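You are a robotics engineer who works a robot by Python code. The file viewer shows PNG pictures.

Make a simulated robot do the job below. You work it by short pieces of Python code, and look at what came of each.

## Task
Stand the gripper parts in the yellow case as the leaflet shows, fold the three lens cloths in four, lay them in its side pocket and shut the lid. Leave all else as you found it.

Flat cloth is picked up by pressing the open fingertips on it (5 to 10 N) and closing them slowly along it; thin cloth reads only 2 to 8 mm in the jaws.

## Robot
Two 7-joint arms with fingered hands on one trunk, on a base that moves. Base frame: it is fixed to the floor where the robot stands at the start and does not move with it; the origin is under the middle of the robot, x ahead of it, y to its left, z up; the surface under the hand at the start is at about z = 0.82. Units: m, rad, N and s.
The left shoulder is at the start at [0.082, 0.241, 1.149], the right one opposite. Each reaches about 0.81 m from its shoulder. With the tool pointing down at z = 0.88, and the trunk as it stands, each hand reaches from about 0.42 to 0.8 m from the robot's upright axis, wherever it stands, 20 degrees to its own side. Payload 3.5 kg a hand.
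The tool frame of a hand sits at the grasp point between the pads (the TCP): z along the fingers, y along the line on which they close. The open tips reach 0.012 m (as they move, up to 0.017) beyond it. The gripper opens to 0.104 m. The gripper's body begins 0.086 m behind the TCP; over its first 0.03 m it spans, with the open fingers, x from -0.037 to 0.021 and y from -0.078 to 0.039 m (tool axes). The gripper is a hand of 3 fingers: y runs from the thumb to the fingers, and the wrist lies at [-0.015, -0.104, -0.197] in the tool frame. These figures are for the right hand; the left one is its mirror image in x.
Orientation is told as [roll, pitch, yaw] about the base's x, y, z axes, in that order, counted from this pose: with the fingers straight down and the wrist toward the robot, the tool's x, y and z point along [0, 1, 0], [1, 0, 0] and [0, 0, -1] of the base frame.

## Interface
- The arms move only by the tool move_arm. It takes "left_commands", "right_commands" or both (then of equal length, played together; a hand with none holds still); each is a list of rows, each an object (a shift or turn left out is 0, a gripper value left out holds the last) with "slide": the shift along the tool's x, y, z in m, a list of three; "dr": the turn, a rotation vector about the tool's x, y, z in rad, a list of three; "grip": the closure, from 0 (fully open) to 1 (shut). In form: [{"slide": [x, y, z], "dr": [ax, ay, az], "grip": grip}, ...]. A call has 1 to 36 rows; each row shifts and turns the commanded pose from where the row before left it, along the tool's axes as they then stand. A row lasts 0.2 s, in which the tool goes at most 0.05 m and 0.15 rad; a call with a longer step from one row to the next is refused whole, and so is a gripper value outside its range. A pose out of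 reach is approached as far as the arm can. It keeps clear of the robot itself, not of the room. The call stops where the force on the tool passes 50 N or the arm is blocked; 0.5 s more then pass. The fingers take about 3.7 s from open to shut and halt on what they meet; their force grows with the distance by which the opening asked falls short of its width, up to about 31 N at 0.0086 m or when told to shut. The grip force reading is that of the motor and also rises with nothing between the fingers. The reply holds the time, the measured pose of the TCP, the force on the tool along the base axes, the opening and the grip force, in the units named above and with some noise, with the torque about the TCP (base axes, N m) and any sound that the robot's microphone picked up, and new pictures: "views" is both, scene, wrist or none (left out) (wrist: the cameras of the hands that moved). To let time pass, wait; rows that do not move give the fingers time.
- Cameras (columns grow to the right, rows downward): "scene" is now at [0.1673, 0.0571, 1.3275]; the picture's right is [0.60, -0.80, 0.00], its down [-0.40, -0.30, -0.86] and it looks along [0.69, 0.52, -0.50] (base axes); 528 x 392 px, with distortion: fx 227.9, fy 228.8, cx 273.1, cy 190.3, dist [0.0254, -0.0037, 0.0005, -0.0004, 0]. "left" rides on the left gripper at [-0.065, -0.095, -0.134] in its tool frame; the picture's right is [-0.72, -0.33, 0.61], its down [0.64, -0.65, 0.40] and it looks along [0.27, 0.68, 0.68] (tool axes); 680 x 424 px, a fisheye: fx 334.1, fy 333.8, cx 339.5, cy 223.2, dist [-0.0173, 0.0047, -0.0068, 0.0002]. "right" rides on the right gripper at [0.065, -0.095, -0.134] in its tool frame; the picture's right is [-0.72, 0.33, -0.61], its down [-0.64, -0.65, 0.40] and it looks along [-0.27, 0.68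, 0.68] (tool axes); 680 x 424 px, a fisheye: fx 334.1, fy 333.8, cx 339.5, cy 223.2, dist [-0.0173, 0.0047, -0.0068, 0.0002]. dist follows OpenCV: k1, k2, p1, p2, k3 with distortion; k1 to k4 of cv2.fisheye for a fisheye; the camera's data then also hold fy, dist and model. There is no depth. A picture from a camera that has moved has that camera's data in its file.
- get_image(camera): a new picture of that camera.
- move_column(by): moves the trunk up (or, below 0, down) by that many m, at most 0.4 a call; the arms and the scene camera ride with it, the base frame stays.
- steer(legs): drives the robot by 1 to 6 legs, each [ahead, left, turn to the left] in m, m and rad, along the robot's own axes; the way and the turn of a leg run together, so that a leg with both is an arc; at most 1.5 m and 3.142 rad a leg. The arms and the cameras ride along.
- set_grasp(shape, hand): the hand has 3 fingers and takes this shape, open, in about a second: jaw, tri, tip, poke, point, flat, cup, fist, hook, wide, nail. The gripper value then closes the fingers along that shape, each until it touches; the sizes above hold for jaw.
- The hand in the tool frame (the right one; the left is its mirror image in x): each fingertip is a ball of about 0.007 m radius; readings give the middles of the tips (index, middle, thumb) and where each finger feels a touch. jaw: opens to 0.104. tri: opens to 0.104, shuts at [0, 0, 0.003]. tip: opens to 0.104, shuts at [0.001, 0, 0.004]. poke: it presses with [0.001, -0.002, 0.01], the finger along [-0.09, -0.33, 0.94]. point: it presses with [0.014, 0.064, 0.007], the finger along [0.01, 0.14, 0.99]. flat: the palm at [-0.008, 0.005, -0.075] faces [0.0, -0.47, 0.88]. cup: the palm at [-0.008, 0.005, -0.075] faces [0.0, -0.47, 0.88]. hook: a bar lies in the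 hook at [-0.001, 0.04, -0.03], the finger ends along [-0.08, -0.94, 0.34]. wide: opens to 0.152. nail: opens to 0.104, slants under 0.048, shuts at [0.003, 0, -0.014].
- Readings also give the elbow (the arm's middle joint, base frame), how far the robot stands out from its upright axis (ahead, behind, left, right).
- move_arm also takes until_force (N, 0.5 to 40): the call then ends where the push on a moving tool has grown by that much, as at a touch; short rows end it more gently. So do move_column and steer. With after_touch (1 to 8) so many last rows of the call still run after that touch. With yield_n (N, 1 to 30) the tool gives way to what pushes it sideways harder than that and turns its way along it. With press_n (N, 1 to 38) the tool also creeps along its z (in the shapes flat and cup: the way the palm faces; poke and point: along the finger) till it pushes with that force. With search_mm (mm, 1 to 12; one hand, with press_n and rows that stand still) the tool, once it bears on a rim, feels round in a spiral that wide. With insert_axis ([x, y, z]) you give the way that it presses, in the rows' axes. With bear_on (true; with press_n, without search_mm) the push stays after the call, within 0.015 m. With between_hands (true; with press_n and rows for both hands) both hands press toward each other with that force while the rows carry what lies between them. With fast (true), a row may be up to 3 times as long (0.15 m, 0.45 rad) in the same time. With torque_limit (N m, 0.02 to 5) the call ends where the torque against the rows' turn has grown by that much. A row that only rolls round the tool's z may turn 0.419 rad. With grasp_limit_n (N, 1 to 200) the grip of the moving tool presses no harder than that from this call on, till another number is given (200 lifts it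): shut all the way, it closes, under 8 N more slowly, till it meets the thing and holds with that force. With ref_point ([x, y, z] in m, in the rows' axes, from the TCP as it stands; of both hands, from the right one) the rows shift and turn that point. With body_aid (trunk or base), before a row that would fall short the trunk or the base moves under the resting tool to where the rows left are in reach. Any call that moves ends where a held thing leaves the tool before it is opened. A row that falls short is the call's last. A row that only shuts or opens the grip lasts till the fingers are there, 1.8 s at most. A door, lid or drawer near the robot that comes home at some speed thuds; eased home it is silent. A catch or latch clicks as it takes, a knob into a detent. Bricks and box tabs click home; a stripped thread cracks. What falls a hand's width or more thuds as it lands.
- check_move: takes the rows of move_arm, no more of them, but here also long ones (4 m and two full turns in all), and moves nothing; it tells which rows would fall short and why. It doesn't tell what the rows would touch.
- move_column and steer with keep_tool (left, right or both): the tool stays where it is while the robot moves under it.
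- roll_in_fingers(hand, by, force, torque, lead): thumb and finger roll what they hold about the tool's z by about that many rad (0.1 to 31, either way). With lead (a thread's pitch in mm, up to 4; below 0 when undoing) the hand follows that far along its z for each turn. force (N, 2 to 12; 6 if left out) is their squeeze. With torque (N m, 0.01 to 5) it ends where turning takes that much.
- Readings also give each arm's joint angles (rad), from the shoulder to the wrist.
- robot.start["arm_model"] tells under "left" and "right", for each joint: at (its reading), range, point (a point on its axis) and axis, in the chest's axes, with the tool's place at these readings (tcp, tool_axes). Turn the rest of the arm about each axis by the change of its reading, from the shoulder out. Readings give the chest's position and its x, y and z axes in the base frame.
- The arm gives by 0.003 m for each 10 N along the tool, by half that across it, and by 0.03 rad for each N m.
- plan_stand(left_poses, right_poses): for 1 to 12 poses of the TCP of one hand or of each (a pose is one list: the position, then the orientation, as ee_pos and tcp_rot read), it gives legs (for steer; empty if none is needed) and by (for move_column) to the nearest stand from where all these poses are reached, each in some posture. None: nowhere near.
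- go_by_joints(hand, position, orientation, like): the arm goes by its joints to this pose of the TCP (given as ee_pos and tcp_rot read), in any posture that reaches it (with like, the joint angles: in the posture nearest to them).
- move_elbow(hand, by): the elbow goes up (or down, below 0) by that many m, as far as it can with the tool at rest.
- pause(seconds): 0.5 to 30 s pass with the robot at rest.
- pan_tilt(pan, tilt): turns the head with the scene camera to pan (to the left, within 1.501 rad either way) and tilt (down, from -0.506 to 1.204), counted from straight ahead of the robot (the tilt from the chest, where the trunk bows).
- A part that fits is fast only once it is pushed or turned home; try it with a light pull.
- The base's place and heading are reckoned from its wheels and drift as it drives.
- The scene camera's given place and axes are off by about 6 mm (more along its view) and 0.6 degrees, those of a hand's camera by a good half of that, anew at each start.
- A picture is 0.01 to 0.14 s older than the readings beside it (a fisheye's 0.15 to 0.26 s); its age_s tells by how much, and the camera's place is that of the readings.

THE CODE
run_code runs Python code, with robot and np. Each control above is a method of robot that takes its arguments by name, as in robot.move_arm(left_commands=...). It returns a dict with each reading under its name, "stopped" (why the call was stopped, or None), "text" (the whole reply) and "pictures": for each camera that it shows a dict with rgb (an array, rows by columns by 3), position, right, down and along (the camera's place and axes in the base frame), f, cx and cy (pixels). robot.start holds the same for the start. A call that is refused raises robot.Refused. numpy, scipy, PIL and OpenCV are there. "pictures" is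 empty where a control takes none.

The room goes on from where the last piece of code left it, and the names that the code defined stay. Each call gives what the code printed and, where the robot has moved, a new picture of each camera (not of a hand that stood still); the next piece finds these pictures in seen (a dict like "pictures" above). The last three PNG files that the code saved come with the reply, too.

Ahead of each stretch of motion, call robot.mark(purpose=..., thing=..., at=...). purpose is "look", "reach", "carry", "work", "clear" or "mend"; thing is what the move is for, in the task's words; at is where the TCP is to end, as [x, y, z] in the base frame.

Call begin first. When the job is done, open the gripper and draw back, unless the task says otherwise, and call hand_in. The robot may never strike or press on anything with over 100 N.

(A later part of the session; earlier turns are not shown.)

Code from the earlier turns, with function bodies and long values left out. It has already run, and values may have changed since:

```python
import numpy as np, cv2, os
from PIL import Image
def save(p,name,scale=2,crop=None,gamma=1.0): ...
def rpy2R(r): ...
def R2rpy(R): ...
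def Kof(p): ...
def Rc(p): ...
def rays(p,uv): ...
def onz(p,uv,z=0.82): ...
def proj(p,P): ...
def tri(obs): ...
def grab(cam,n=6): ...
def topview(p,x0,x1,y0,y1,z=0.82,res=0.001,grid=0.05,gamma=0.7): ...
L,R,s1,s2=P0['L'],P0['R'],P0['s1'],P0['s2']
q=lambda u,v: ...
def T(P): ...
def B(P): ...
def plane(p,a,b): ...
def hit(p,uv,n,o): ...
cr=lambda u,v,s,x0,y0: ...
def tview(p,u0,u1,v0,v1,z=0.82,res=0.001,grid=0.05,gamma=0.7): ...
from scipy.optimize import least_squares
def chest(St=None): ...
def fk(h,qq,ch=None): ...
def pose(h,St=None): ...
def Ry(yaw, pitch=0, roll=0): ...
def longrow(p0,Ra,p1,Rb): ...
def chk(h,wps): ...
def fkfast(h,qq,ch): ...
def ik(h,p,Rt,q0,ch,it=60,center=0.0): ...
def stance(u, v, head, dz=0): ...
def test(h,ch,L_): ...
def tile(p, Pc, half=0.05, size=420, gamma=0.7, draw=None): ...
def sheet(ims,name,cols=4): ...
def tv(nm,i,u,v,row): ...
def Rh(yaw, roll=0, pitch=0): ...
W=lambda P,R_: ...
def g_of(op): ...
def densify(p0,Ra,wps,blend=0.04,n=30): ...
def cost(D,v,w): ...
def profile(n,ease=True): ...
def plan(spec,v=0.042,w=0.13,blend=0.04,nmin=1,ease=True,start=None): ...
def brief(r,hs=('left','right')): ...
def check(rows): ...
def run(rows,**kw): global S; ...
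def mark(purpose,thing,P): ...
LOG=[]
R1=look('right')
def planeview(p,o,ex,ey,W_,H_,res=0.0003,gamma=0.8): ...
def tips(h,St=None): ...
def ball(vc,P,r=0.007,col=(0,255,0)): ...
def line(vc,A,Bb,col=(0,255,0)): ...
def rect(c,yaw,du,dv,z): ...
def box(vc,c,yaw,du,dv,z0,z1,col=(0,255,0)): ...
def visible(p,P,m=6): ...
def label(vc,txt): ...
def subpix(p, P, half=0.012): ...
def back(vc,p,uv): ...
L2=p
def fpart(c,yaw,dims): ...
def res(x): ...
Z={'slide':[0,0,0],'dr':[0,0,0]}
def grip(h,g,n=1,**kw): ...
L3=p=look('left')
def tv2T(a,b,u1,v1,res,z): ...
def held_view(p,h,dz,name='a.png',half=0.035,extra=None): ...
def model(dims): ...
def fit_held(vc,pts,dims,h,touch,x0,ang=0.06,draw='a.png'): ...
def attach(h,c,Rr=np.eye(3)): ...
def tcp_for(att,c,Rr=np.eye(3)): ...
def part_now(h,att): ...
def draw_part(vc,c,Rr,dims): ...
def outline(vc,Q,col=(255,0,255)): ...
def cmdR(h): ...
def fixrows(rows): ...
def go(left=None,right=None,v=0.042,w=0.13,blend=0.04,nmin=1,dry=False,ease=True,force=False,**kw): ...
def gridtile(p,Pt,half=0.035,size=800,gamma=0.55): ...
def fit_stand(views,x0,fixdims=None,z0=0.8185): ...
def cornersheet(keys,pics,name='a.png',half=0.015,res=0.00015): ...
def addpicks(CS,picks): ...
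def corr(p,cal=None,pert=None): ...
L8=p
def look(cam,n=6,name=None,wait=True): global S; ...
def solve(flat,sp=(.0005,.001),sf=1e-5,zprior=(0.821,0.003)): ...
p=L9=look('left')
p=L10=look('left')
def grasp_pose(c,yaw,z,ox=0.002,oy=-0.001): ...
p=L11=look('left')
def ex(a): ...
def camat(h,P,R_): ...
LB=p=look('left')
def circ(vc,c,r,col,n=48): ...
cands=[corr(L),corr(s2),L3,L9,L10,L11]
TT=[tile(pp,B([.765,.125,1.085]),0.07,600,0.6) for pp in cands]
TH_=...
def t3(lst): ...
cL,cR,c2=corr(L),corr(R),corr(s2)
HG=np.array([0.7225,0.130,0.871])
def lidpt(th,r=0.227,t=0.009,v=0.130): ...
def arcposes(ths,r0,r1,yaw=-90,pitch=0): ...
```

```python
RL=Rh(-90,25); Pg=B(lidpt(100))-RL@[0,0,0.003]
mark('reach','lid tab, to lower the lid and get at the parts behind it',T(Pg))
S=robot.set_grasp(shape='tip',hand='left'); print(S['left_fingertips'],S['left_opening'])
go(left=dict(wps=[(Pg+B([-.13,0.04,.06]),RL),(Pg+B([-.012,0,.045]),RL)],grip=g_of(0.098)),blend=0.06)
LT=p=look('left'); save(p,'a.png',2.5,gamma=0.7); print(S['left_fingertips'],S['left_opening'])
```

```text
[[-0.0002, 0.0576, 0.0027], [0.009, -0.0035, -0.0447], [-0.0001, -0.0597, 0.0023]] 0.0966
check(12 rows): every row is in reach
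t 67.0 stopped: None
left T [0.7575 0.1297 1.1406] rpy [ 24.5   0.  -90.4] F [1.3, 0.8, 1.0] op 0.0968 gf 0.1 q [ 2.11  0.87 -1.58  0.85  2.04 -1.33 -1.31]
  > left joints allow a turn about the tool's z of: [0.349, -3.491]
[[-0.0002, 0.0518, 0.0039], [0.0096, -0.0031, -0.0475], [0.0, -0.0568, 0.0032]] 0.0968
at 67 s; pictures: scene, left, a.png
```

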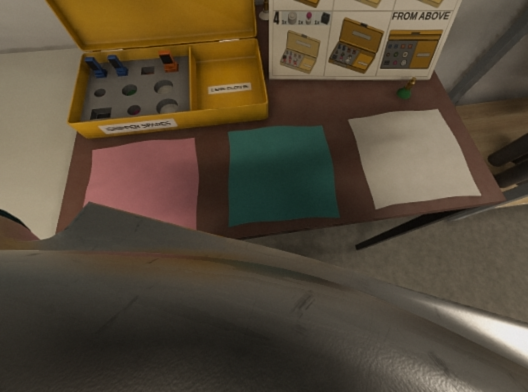

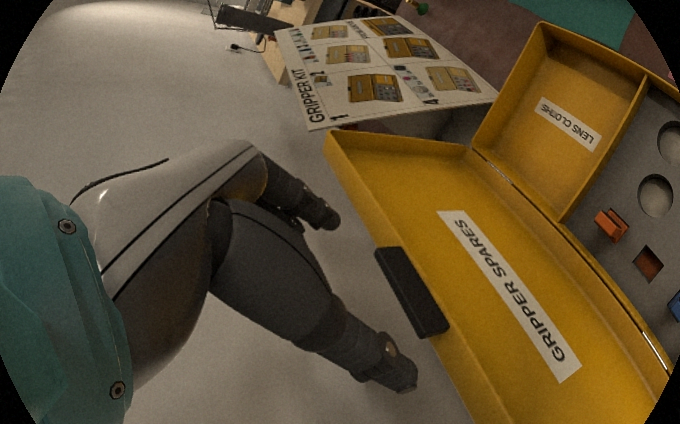

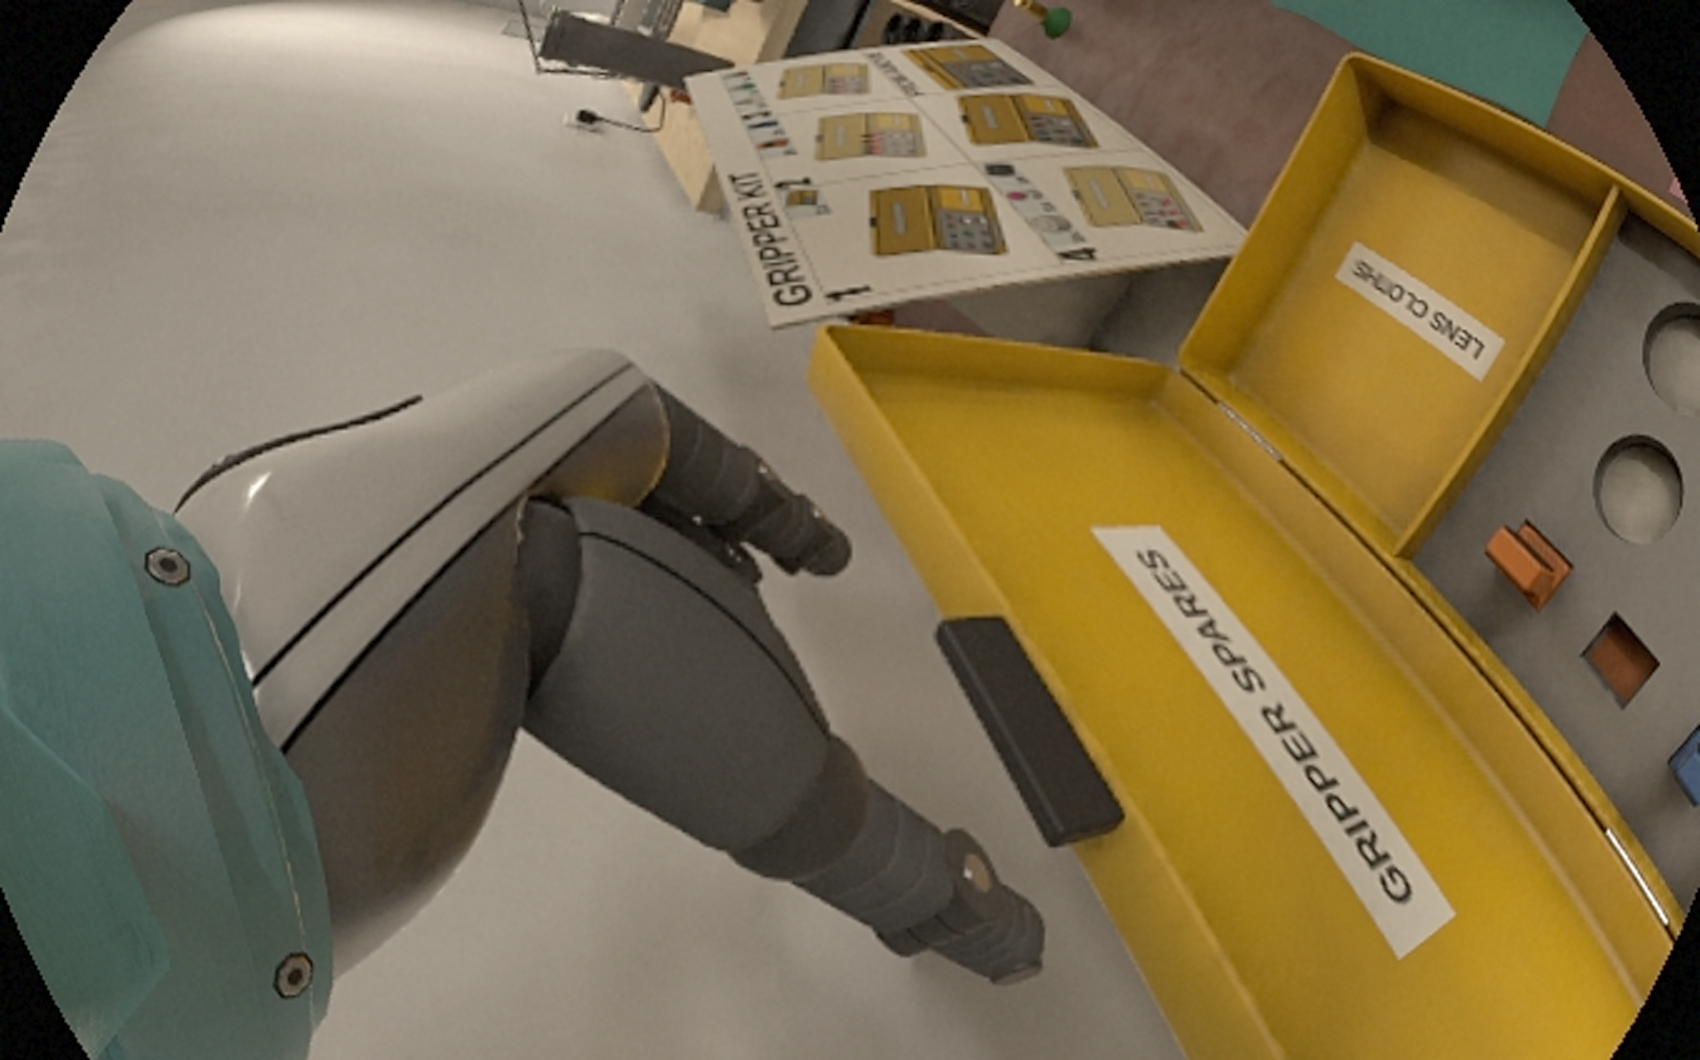

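```python
for z in(0.83,0.85,0.87): print(T(onz(LT,q(872,317),z)))
TA=tile(LT,B([.77,.135,1.09]),0.045,900,0.5)
b=tile(LT,B([.88,-.33,.85]),0.12,900,0.6)
sheet([label(dict(TA,rgb=TA['rgb'].copy()),''),b],'a.png',2)
```

```text
[ 0.8808 -0.4831  0.83  ]
[ 0.8693 -0.4482  0.85  ]
[ 0.8579 -0.4133  0.87  ]
at 67 s; pictures: a.png
```

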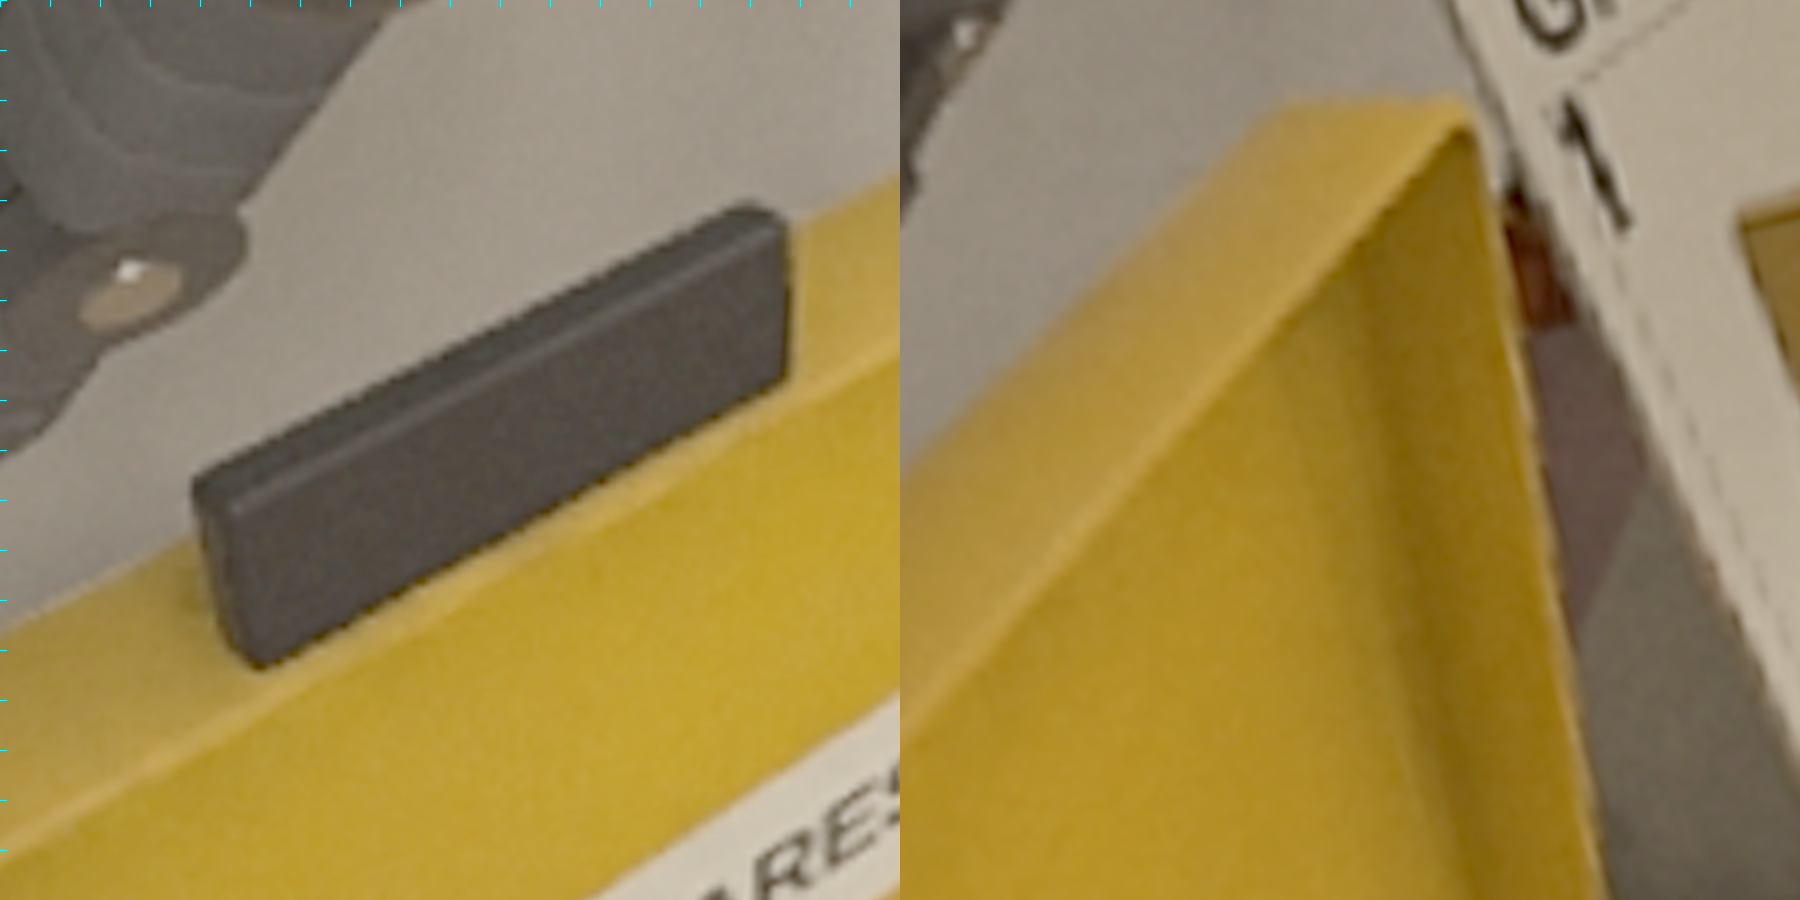

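```python
def lidP(th,r,t,v,hg=HG):
    a=np.radians(th); return np.array([hg[0]-r*np.cos(a)+t*np.sin(a),v,hg[2]+r*np.sin(a)+t*np.cos(a)])
def res(x):
    r0,r1,t0,t1,vl,vr=x; P=lambda r,t,v:B(lidP(100,r,t,v)); o=[]
    for k,uv in (((r1,t0,vl),(228,510)),((r1,t0,vr),(783,215)),((r0,t0,vr),(793,383)),((r0,t0,vl),(265,675)),((r1,t1,vl),(190,483)),((r1,t1,vr),(745,197))):
        o+=list((proj(TA,P(*k))-uv)/5)
    for vc,lst in((TT[0],(((r1,t1,vl),(127,229)),((r0,t0,vl),(132,315)),((r1,t1,vr),(422,211)),((r0,t0,vr),(426,296)))),(TT[1],(((r1,t1,vl),(135,216)),((r0,t0,vl),(133,298)),((r1,t1,vr),(425,234)),((r0,t0,vr),(423,314))))):
        for k,uv in lst: o+=list((proj(vc,P(*k))-uv)/5)
    return np.array(o)
s=least_squares(res,[.216,.236,.005,.012,.166,.095],x_scale=.001); print(s.x,s.fun.round(1))
```

```text
[0.217  0.2366 0.0008 0.0068 0.164  0.0958] [-0.5 -0.2  1.2  1.2 -0.4 -0.6 -0.9  0.   0.1 -0.7  0.6  0.8  0.1  0.3  0.5  1.  -0.9  0.2 -0.2  0.6  1.6 -1.3  0.1 -0.5  0.6 -1.2 -0.7  0.3]
at 67 s; pictures: none, as the robot has not moved
```

```python
TABP=lambda th:B(lidP(th,0.2285,0.004,0.130))
Pg=TABP(100)-RL@[0,-0.001,0.0035]
mark('reach','lid tab',T(Pg))
go(left=dict(wps=[(Pg+RL@[0,0,-0.02],RL),(Pg,RL)],grip=g_of(0.086)),v=0.018)
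p=look('left')
def ex(a):
    for t in tips('left')[[0,2]]: ball(a,t)
    for v in(.164,.0958): outline(a,[B(lidP(100,r_,t_,v)) for r_,t_ in((.217,.0008),(.2366,.0008),(.2366,.0068),(.217,.0068))])
hv=held_view(p,'left',0.0,extra=ex,half=0.06); print(T(tips('left')),T(TABP(100)))
```

```text
check(3 rows): every row is in reach
t 68.5 stopped: None
left T [0.7648 0.1294 1.0989] rpy [ 25.2  -0.1 -89.8] F [1.9, 1.2, 1.3] op 0.0918 gf 2.4 q [ 2.05  0.91 -1.63  0.94  2.07 -1.21 -1.32]
  > left joints allow a turn about the tool's z of: [0.349, -3.491]
[[0.7664 0.0878 1.0931]
 [0.7502 0.1325 1.1485]
 [0.7653 0.17   1.0953]] [0.7661 0.13   1.0953]
at 69 s; pictures: scene, left, a.png
```

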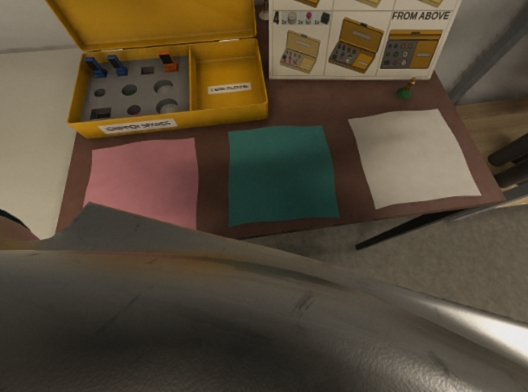

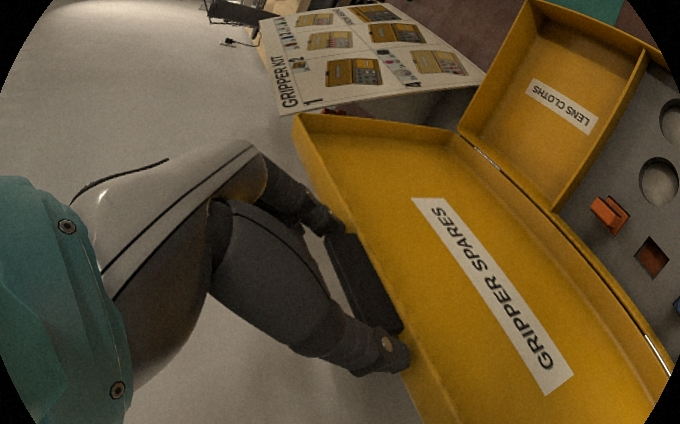

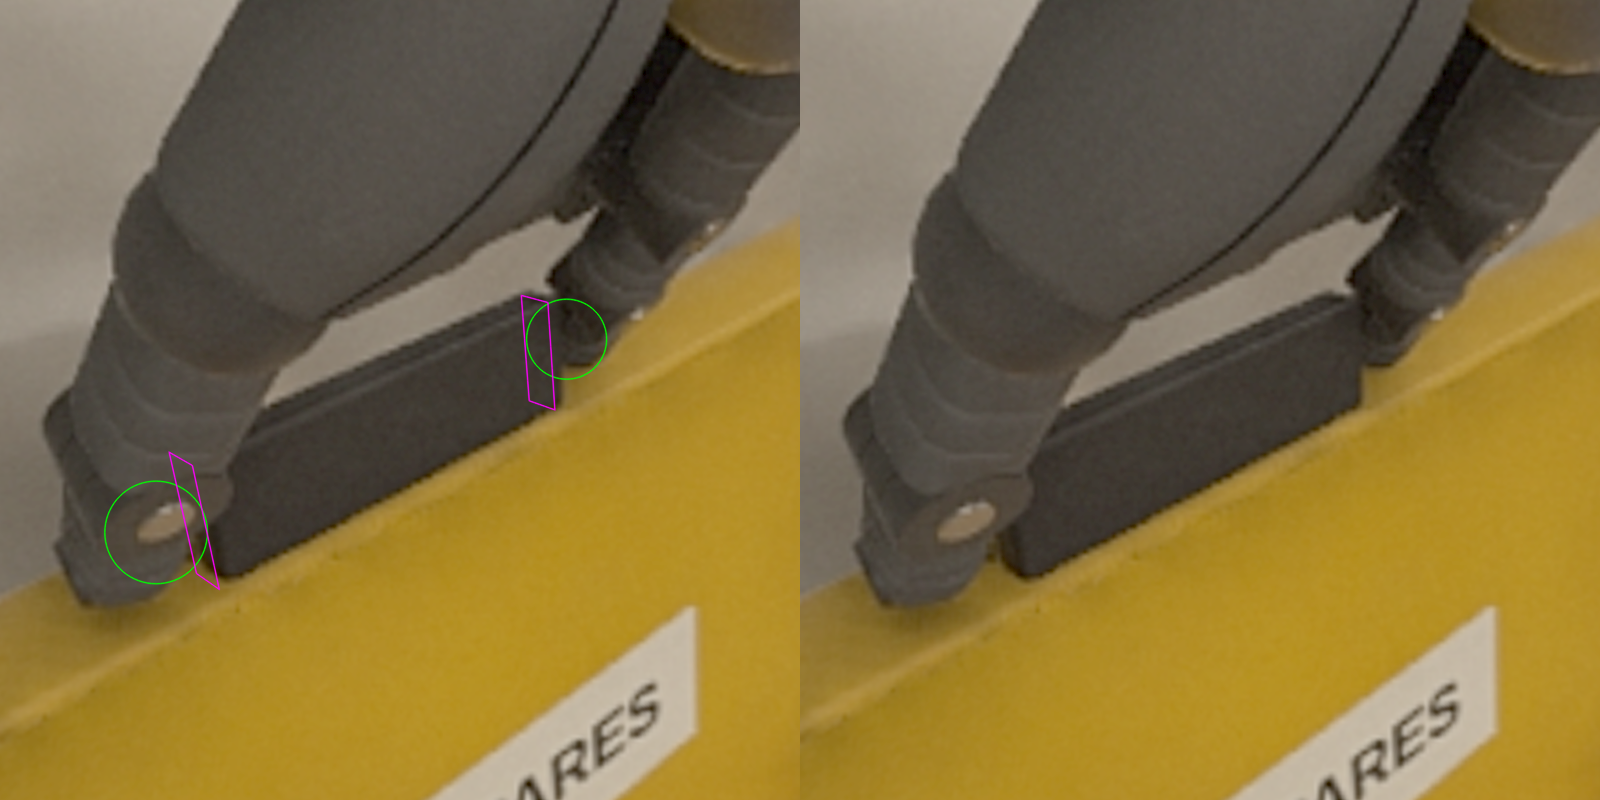

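```python
print(S['left_opening'],S['left_fingertips'])
r=run({'left':[{'slide':[0.0005,0.001,0],'dr':[0,0,0]},dict(Z,grip=1.0)]},grasp_limit_n=12)
p=look('left'); print(S['left_opening'],S.get('left_touch'),S['left_fingertips'])
hv=held_view(p,'left',0.0,extra=ex,half=0.06); print(T(tips('left')),T(TABP(100)))
```

```text
0.0905 [[-0.0005, 0.0403, 0.0063], [0.0086, -0.0043, -0.0508], [-0.0003, -0.0419, 0.0038]]
t 69.7 stopped: None
left T [0.7644 0.1279 1.0991] rpy [ 25.2  -0.1 -90. ] F [0.2, 0.2, 1.1] op 0.0895 gf 11.5 q [ 2.05  0.91 -1.63  0.93  2.07 -1.21 -1.32]
  > left_touch: [[-0.0003, 0.032, -0.0035], -, [-0.0001, -0.0367, 0.0045]]
  > left joints allow a turn about the tool's z of: [0.349, -3.491]
0.0895 [[-0.0006, 0.0327, -0.0032], None, [0.0005, -0.037, 0.0045]] [[-0.0005, 0.0403, 0.0063], [0.0092, -0.0028, -0.0583], [-0.0003, -0.0419, 0.0038]]
[[0.7666 0.0875 1.0932]
 [0.7478 0.1307 1.1557]
 [0.7657 0.1697 1.0954]] [0.7661 0.13   1.0953]
at 70 s; pictures: scene, a.png
```

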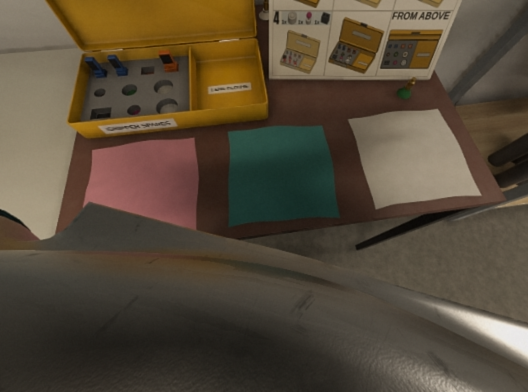

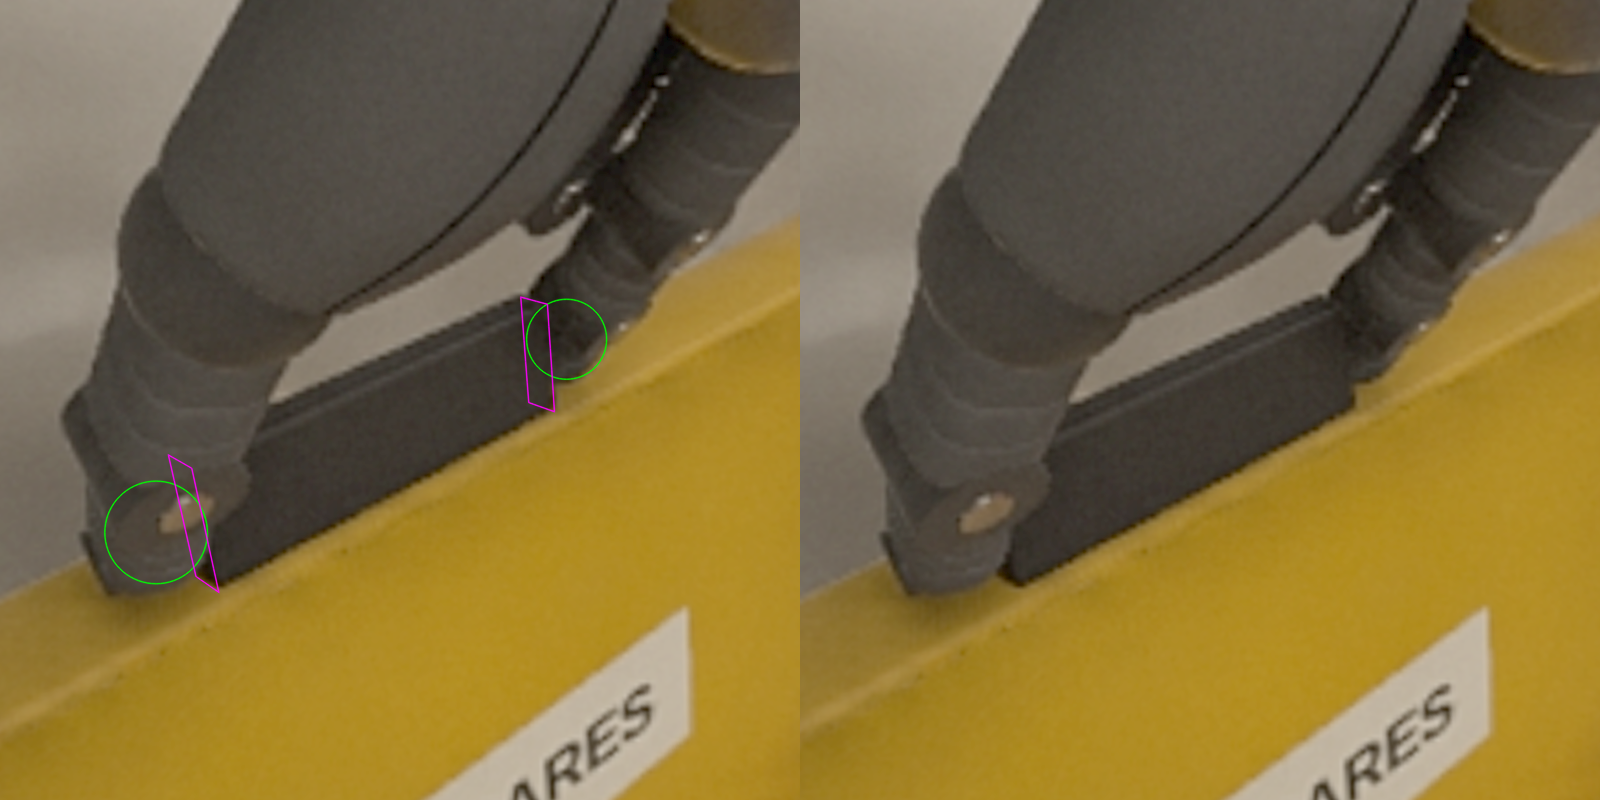

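```python
p_,R_=pose('left'); PIV=np.array([0,-0.002,0.003]); pv=T(p_+R_@PIV); d=pv-HG
rad=np.hypot(d[0],d[2]); a0=np.degrees(np.arctan2(d[2],-d[0])); print(pv,rad,a0)
ARC=dict(rad=rad,off=a0-100,v=pv[1],R=R_)
def arcpose(th,A=None):
    A=A or ARC; a=np.radians(th+A['off']); return (B([HG[0]-A['rad']*np.cos(a),A['v'],HG[2]+A['rad']*np.sin(a)])-A['R']@PIV,A['R'])
mark('work','lid, lowered to get at the parts behind it',T(arcpose(0)[0]))
go(left=dict(wps=[arcpose(t) for t in np.arange(95,54,-5)]),v=0.016,blend=0.009)
p=look('left'); print(S['left_mean force'],S['left_moment'],S.get('left_touch'))
hv=held_view(p,'left',0.0,half=0.06)
```

```text
[0.7656 0.1298 1.0963] 0.22937171242768992 100.83614451974096
check(13 rows): every row is in reach
t 72.6 stopped: stopped in row 11 (left hand): the held thing left the tool; the commanded pose is now the measured one
left T [0.6225 0.1276 1.0796] rpy [ 25.5   0.  -89.7] F [2.1, 1.1, 0.8] op 0.0296 gf 0.0 q [ 2.15  1.35 -1.67  1.83  1.86 -1.08 -0.84]
  > left joints allow a turn about the tool's z of: [2.618, -3.142]
  > stopped in row 11 (left hand): the held thing left the tool; the commanded pose is now the measured one
[2.04, 1.05, 1.07] [-0.06, 0.32, -0.17] None
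at 74 s; pictures: scene, left, a.png
```

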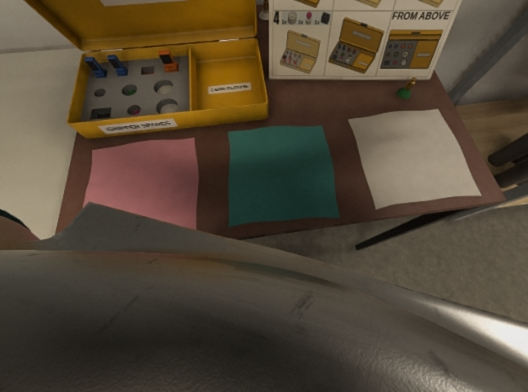

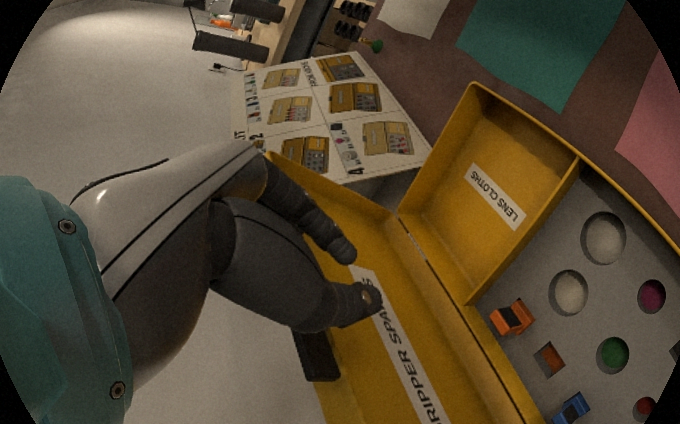

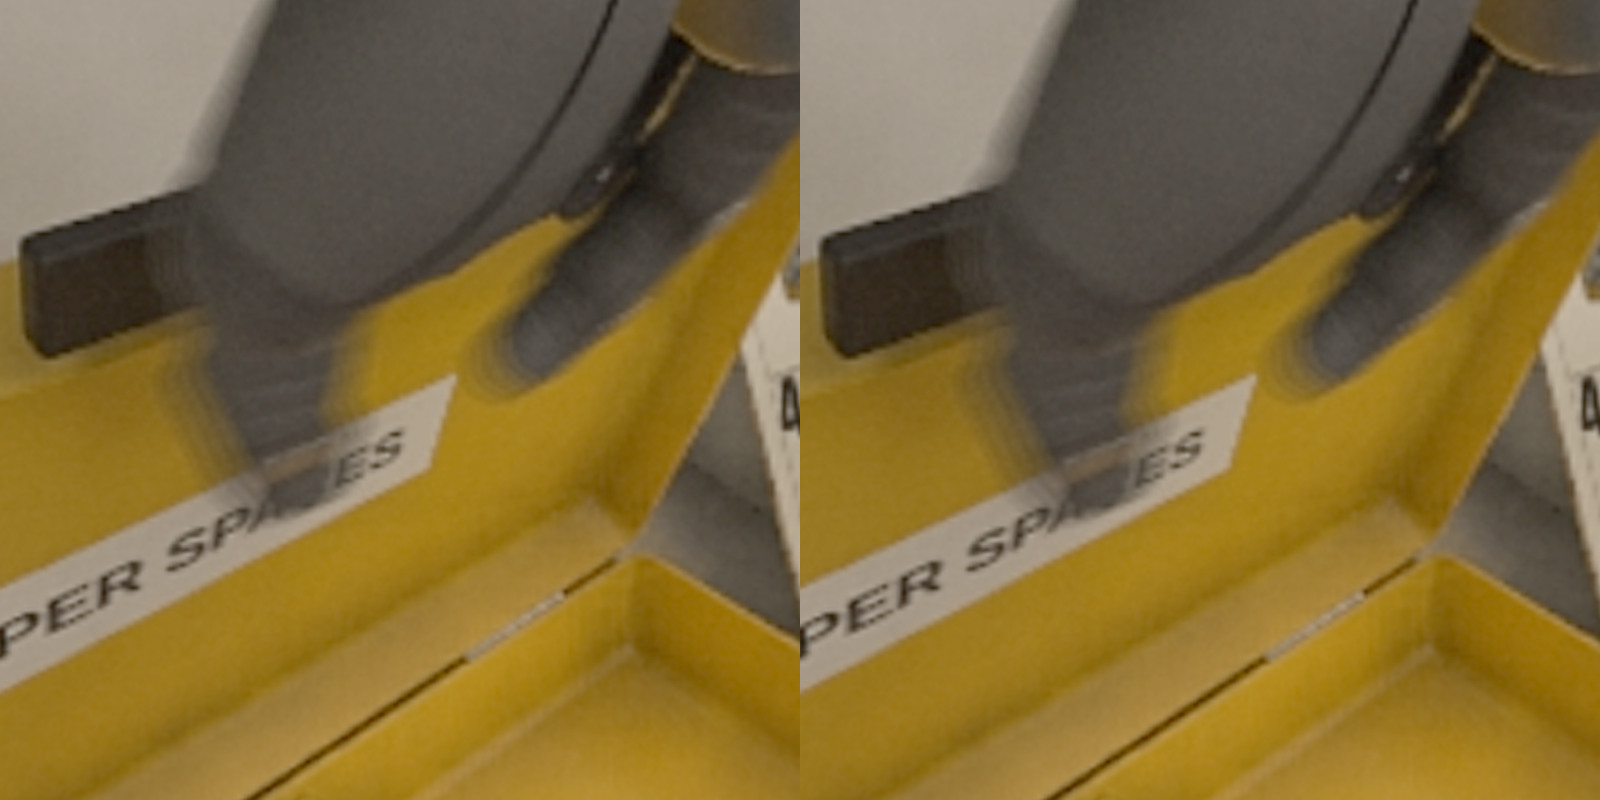

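```python
S['_paused']=False; p=look('left')
def draw_lid(vc,th,col=(0,255,0)):
    P=lambda r,t,v:B(lidP(th,r,t,v))
    for t in(0,.034): outline(vc,[P(0,t,-.083),P(.216,t,-.083),P(.216,t,.342),P(0,t,.342)],col)
    outline(vc,[P(.217,.001,.164),P(.2366,.001,.164),P(.2366,.001,.0958),P(.217,.001,.0958)],col)
def big(p,s=2.5,gamma=0.7):
    o=dict(p); o['rgb']=(255*(cv2.resize(p['rgb'],None,fx=s,fy=s,interpolation=cv2.INTER_CUBIC)/255.)**gamma).astype(np.uint8)
    o['f']=p['f']*s; o['fy']=p['fy']*s; o['cx']=(p['cx']+.5)*s-.5; o['cy']=(p['cy']+.5)*s-.5; return o
def line(vc,A,Bb,col=(0,255,0)):
    uv=proj(vc,np.linspace(A,Bb,16)); 
    if np.abs(uv).max()<9000: cv2.polylines(vc['rgb'],[np.round(uv*16).astype(np.int32)],False,col,1,cv2.LINE_AA,4)
uv=(340.5,378)
for th in range(70,100,3): print(th,proj(p,B(lidP(th,.217,.001,.164))).round(1))
vc=big(p); draw_lid(vc,85); outline(vc,rect([.6165,.128],0,.213,.425,.871),(255,0,255)); sheet([vc],'a.png',1)
```

```text
70 [362.4 362.2]
73 [348.3 372. ]
76 [335.8 380.9]
79 [325. 389.]
82 [315.7 396.2]
85 [307.9 402.7]
88 [301.5 408.6]
91 [296.4 413.8]
94 [292.5 418.4]
97 [289.6 422.5]
at 75 s; pictures: scene, left, a.png
```

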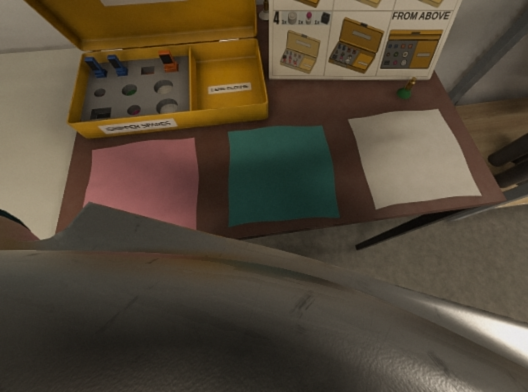

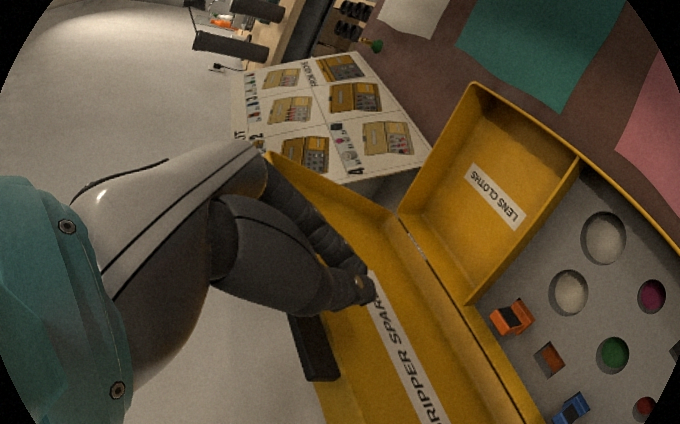

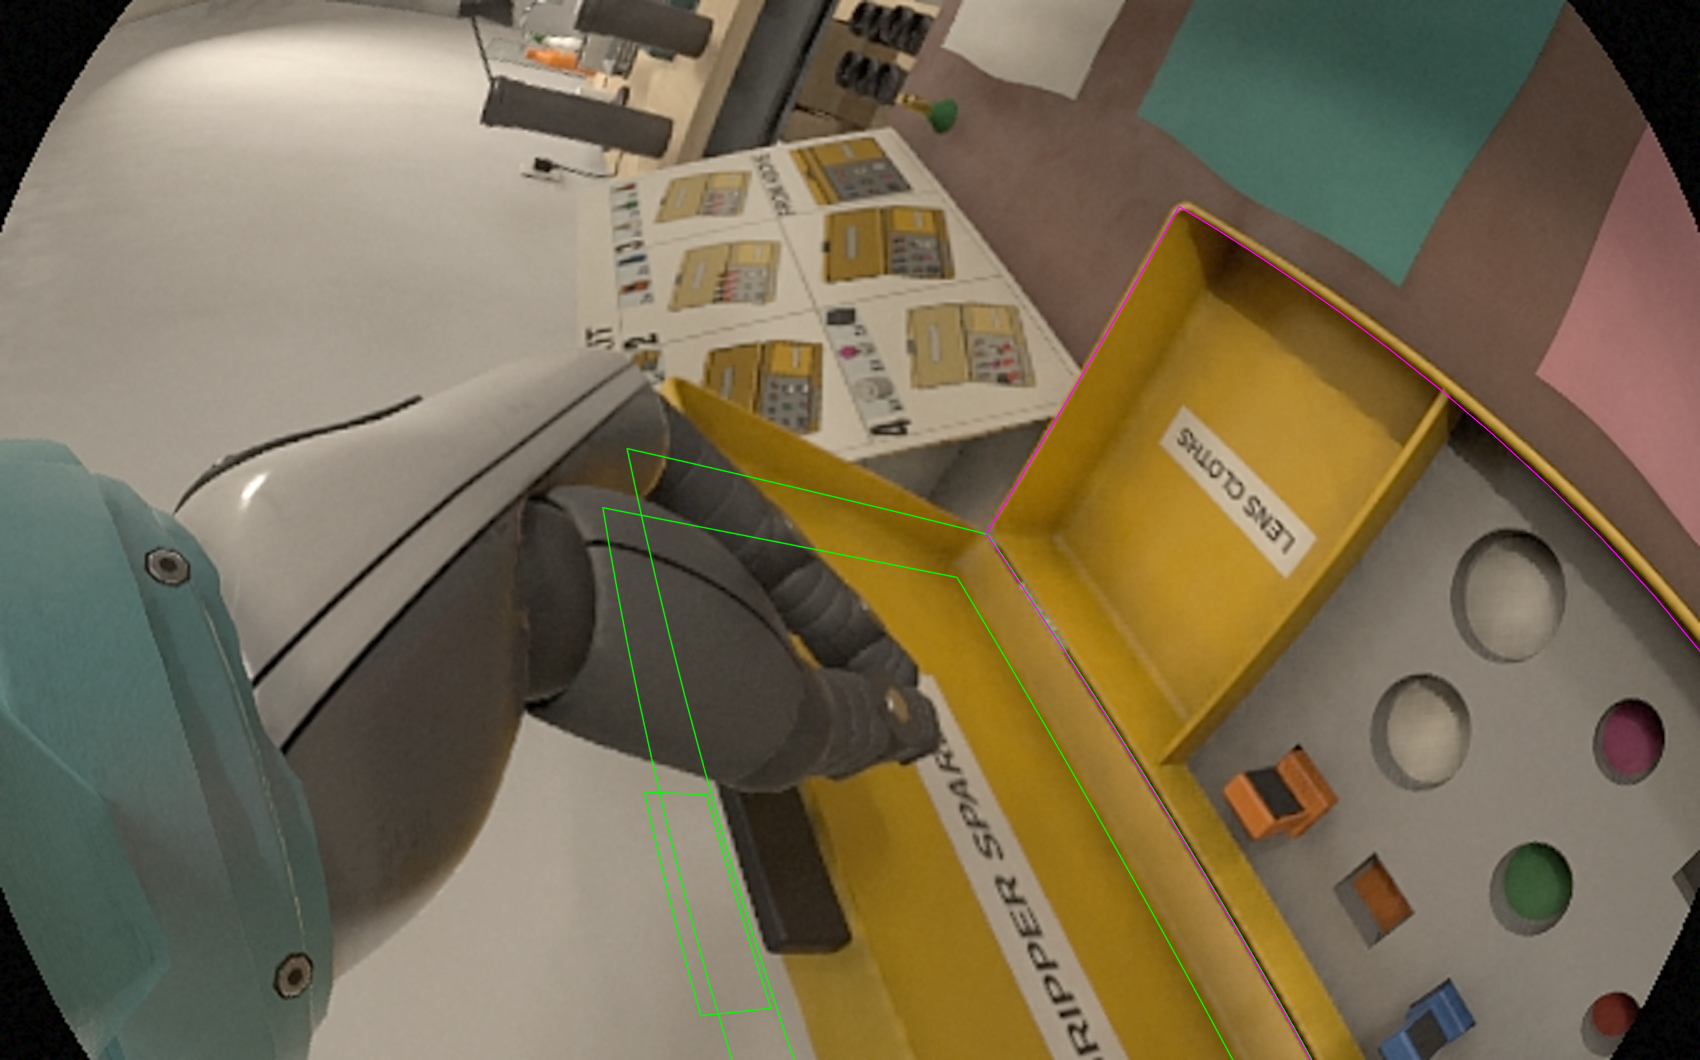

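```python
mark('mend','lid: reach behind it after the tab slipped',[.78,.19,1.17])
S=robot.set_grasp(shape='jaw',hand='left')
go(left=dict(wps=[W([.61,.14,1.165],Rh(-65,12)),W([.775,.17,1.175],Rh(-22))],grip=g_of(0.06)),blend=0.04,grasp_limit_n=12)
LO=p=look('left'); save(p,'a.png',2.5,gamma=0.6)
Image.fromarray(tview(p,0.7,1.0,-0.58,0.4,z=0.83,res=0.0006,gamma=0.55)).save('b.png')
```

```text
check(11 rows): every row is in reach
t 78.6 stopped: None
left T [0.7757 0.1702 1.1753] rpy [ -0.1  -0.1 -22.1] F [0.5, 0.0, 0.5] op 0.0603 gf 0.1 q [ 2.22  0.77 -1.66  0.73  1.64 -1.34 -0.03]
  > left joints allow a turn about the tool's z of: [0.175, -1.222]
at 79 s; pictures: scene, left, a.png, b.png
```

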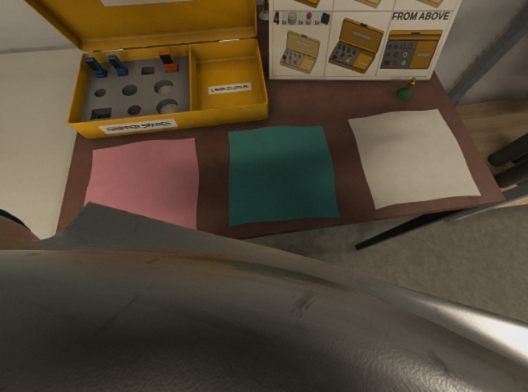

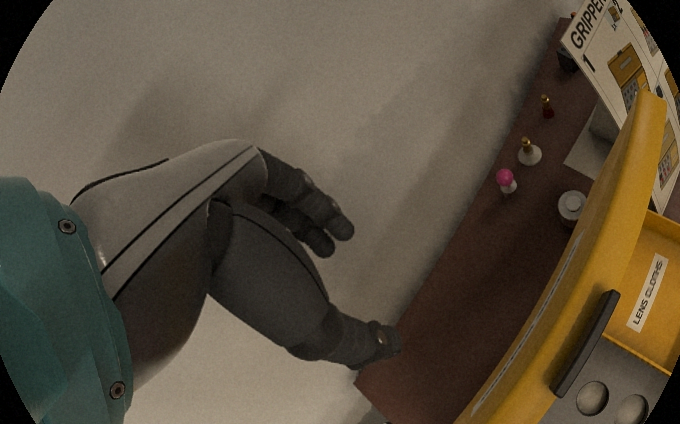

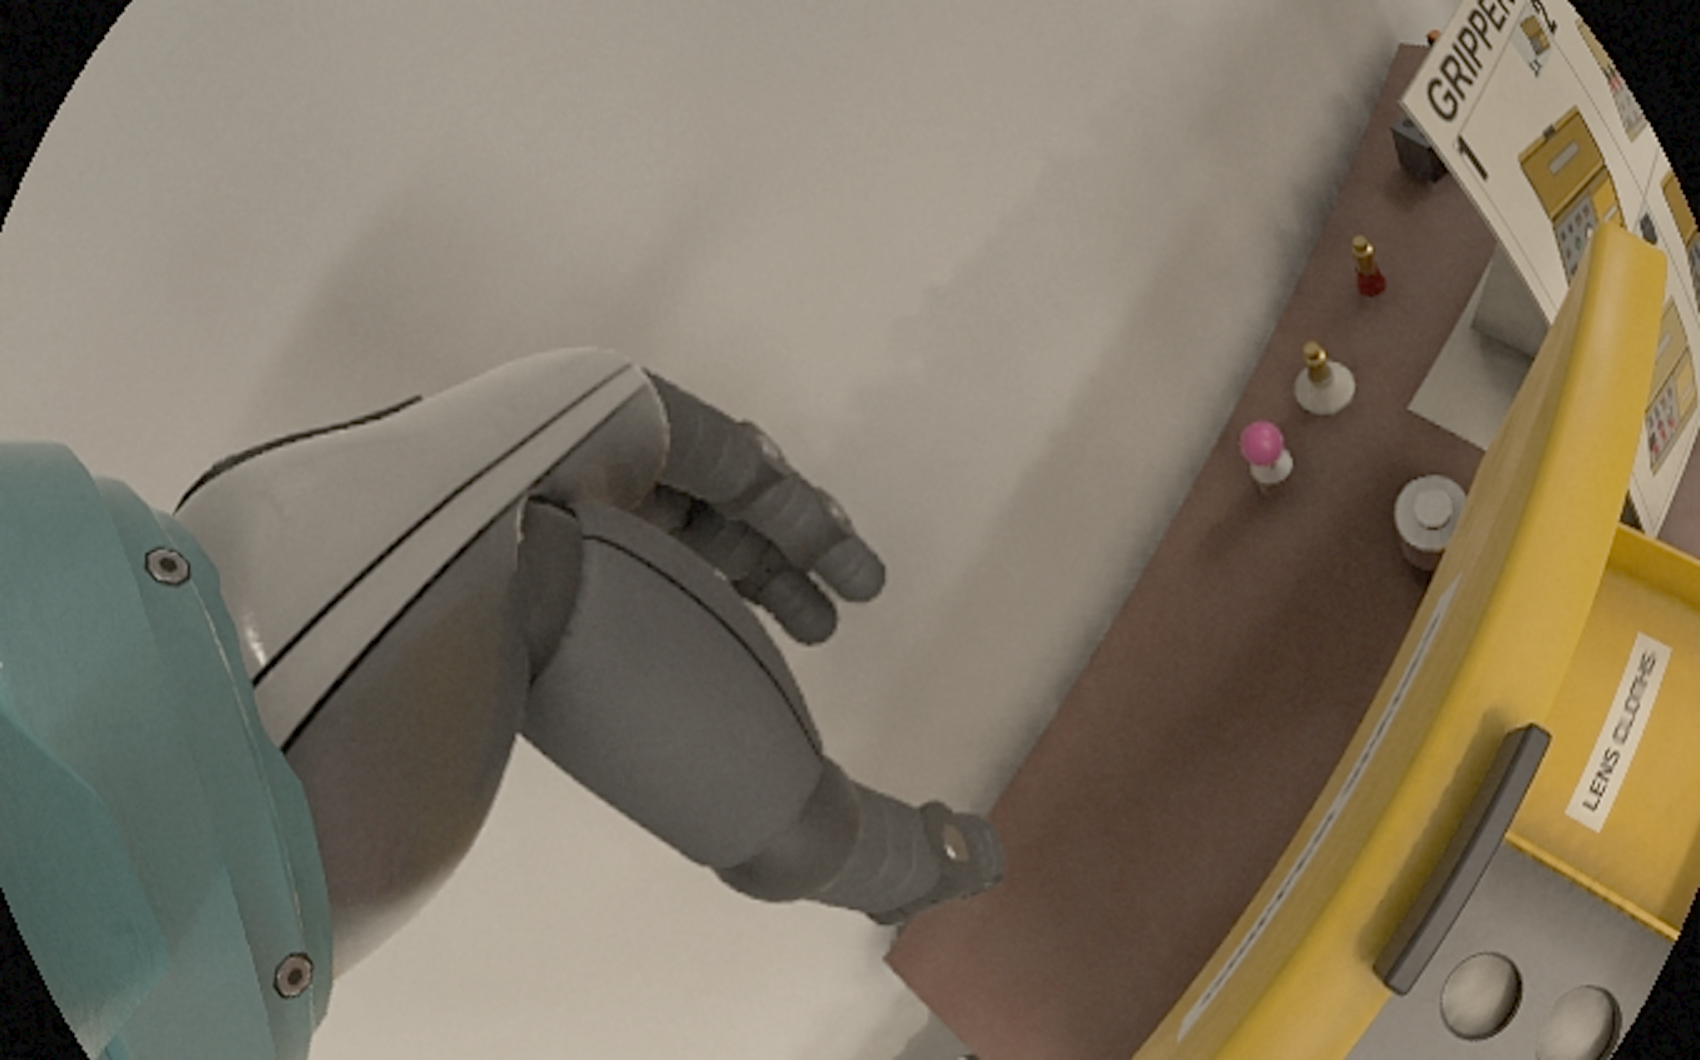

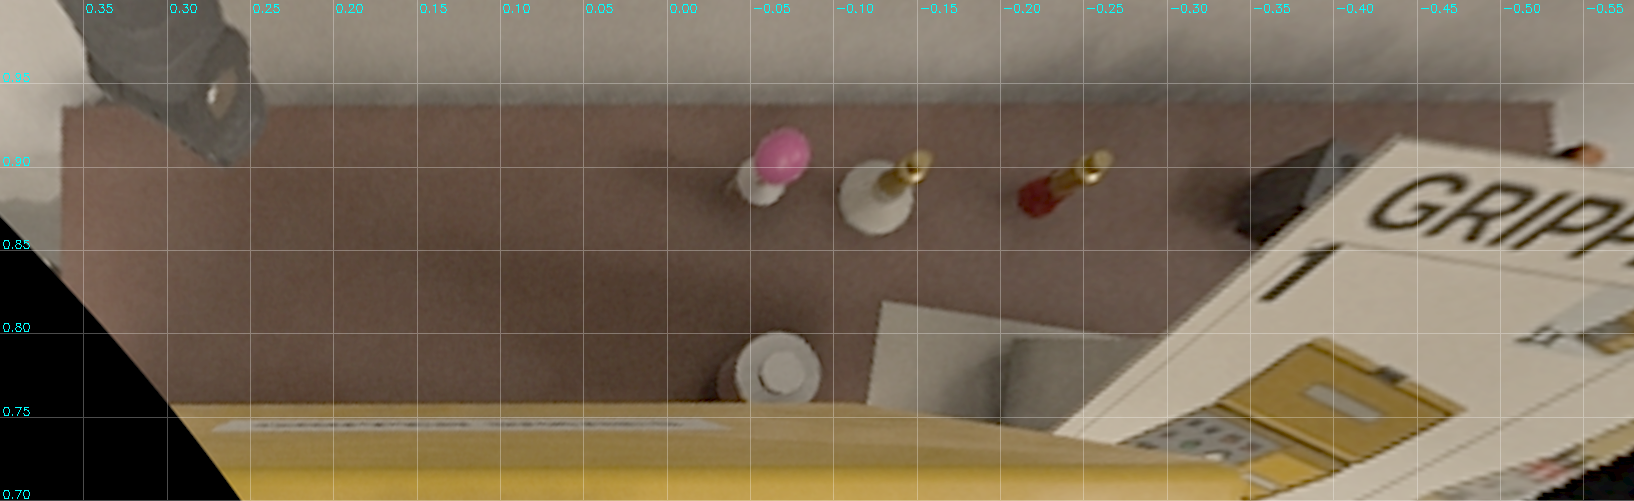

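```python
L12=corr(LOG[-2]); print([l['name'] for l in LOG][-8:])
c1=corr(s1); cR1=corr(R1)
save(L8,'a.png',5,crop=(100,0,420,200),gamma=0.7)
save(c1,'b.png',5,crop=(290,20,528,330),gamma=0.7)
save(LB,'c.png',5,crop=(90,0,380,200),gamma=0.7)
```

```text
['s22', 'l23', 'l24', 'l25', 'l26', 'l27', 'l28', 'l29']
at 79 s; pictures: a.png, b.png, c.png
```

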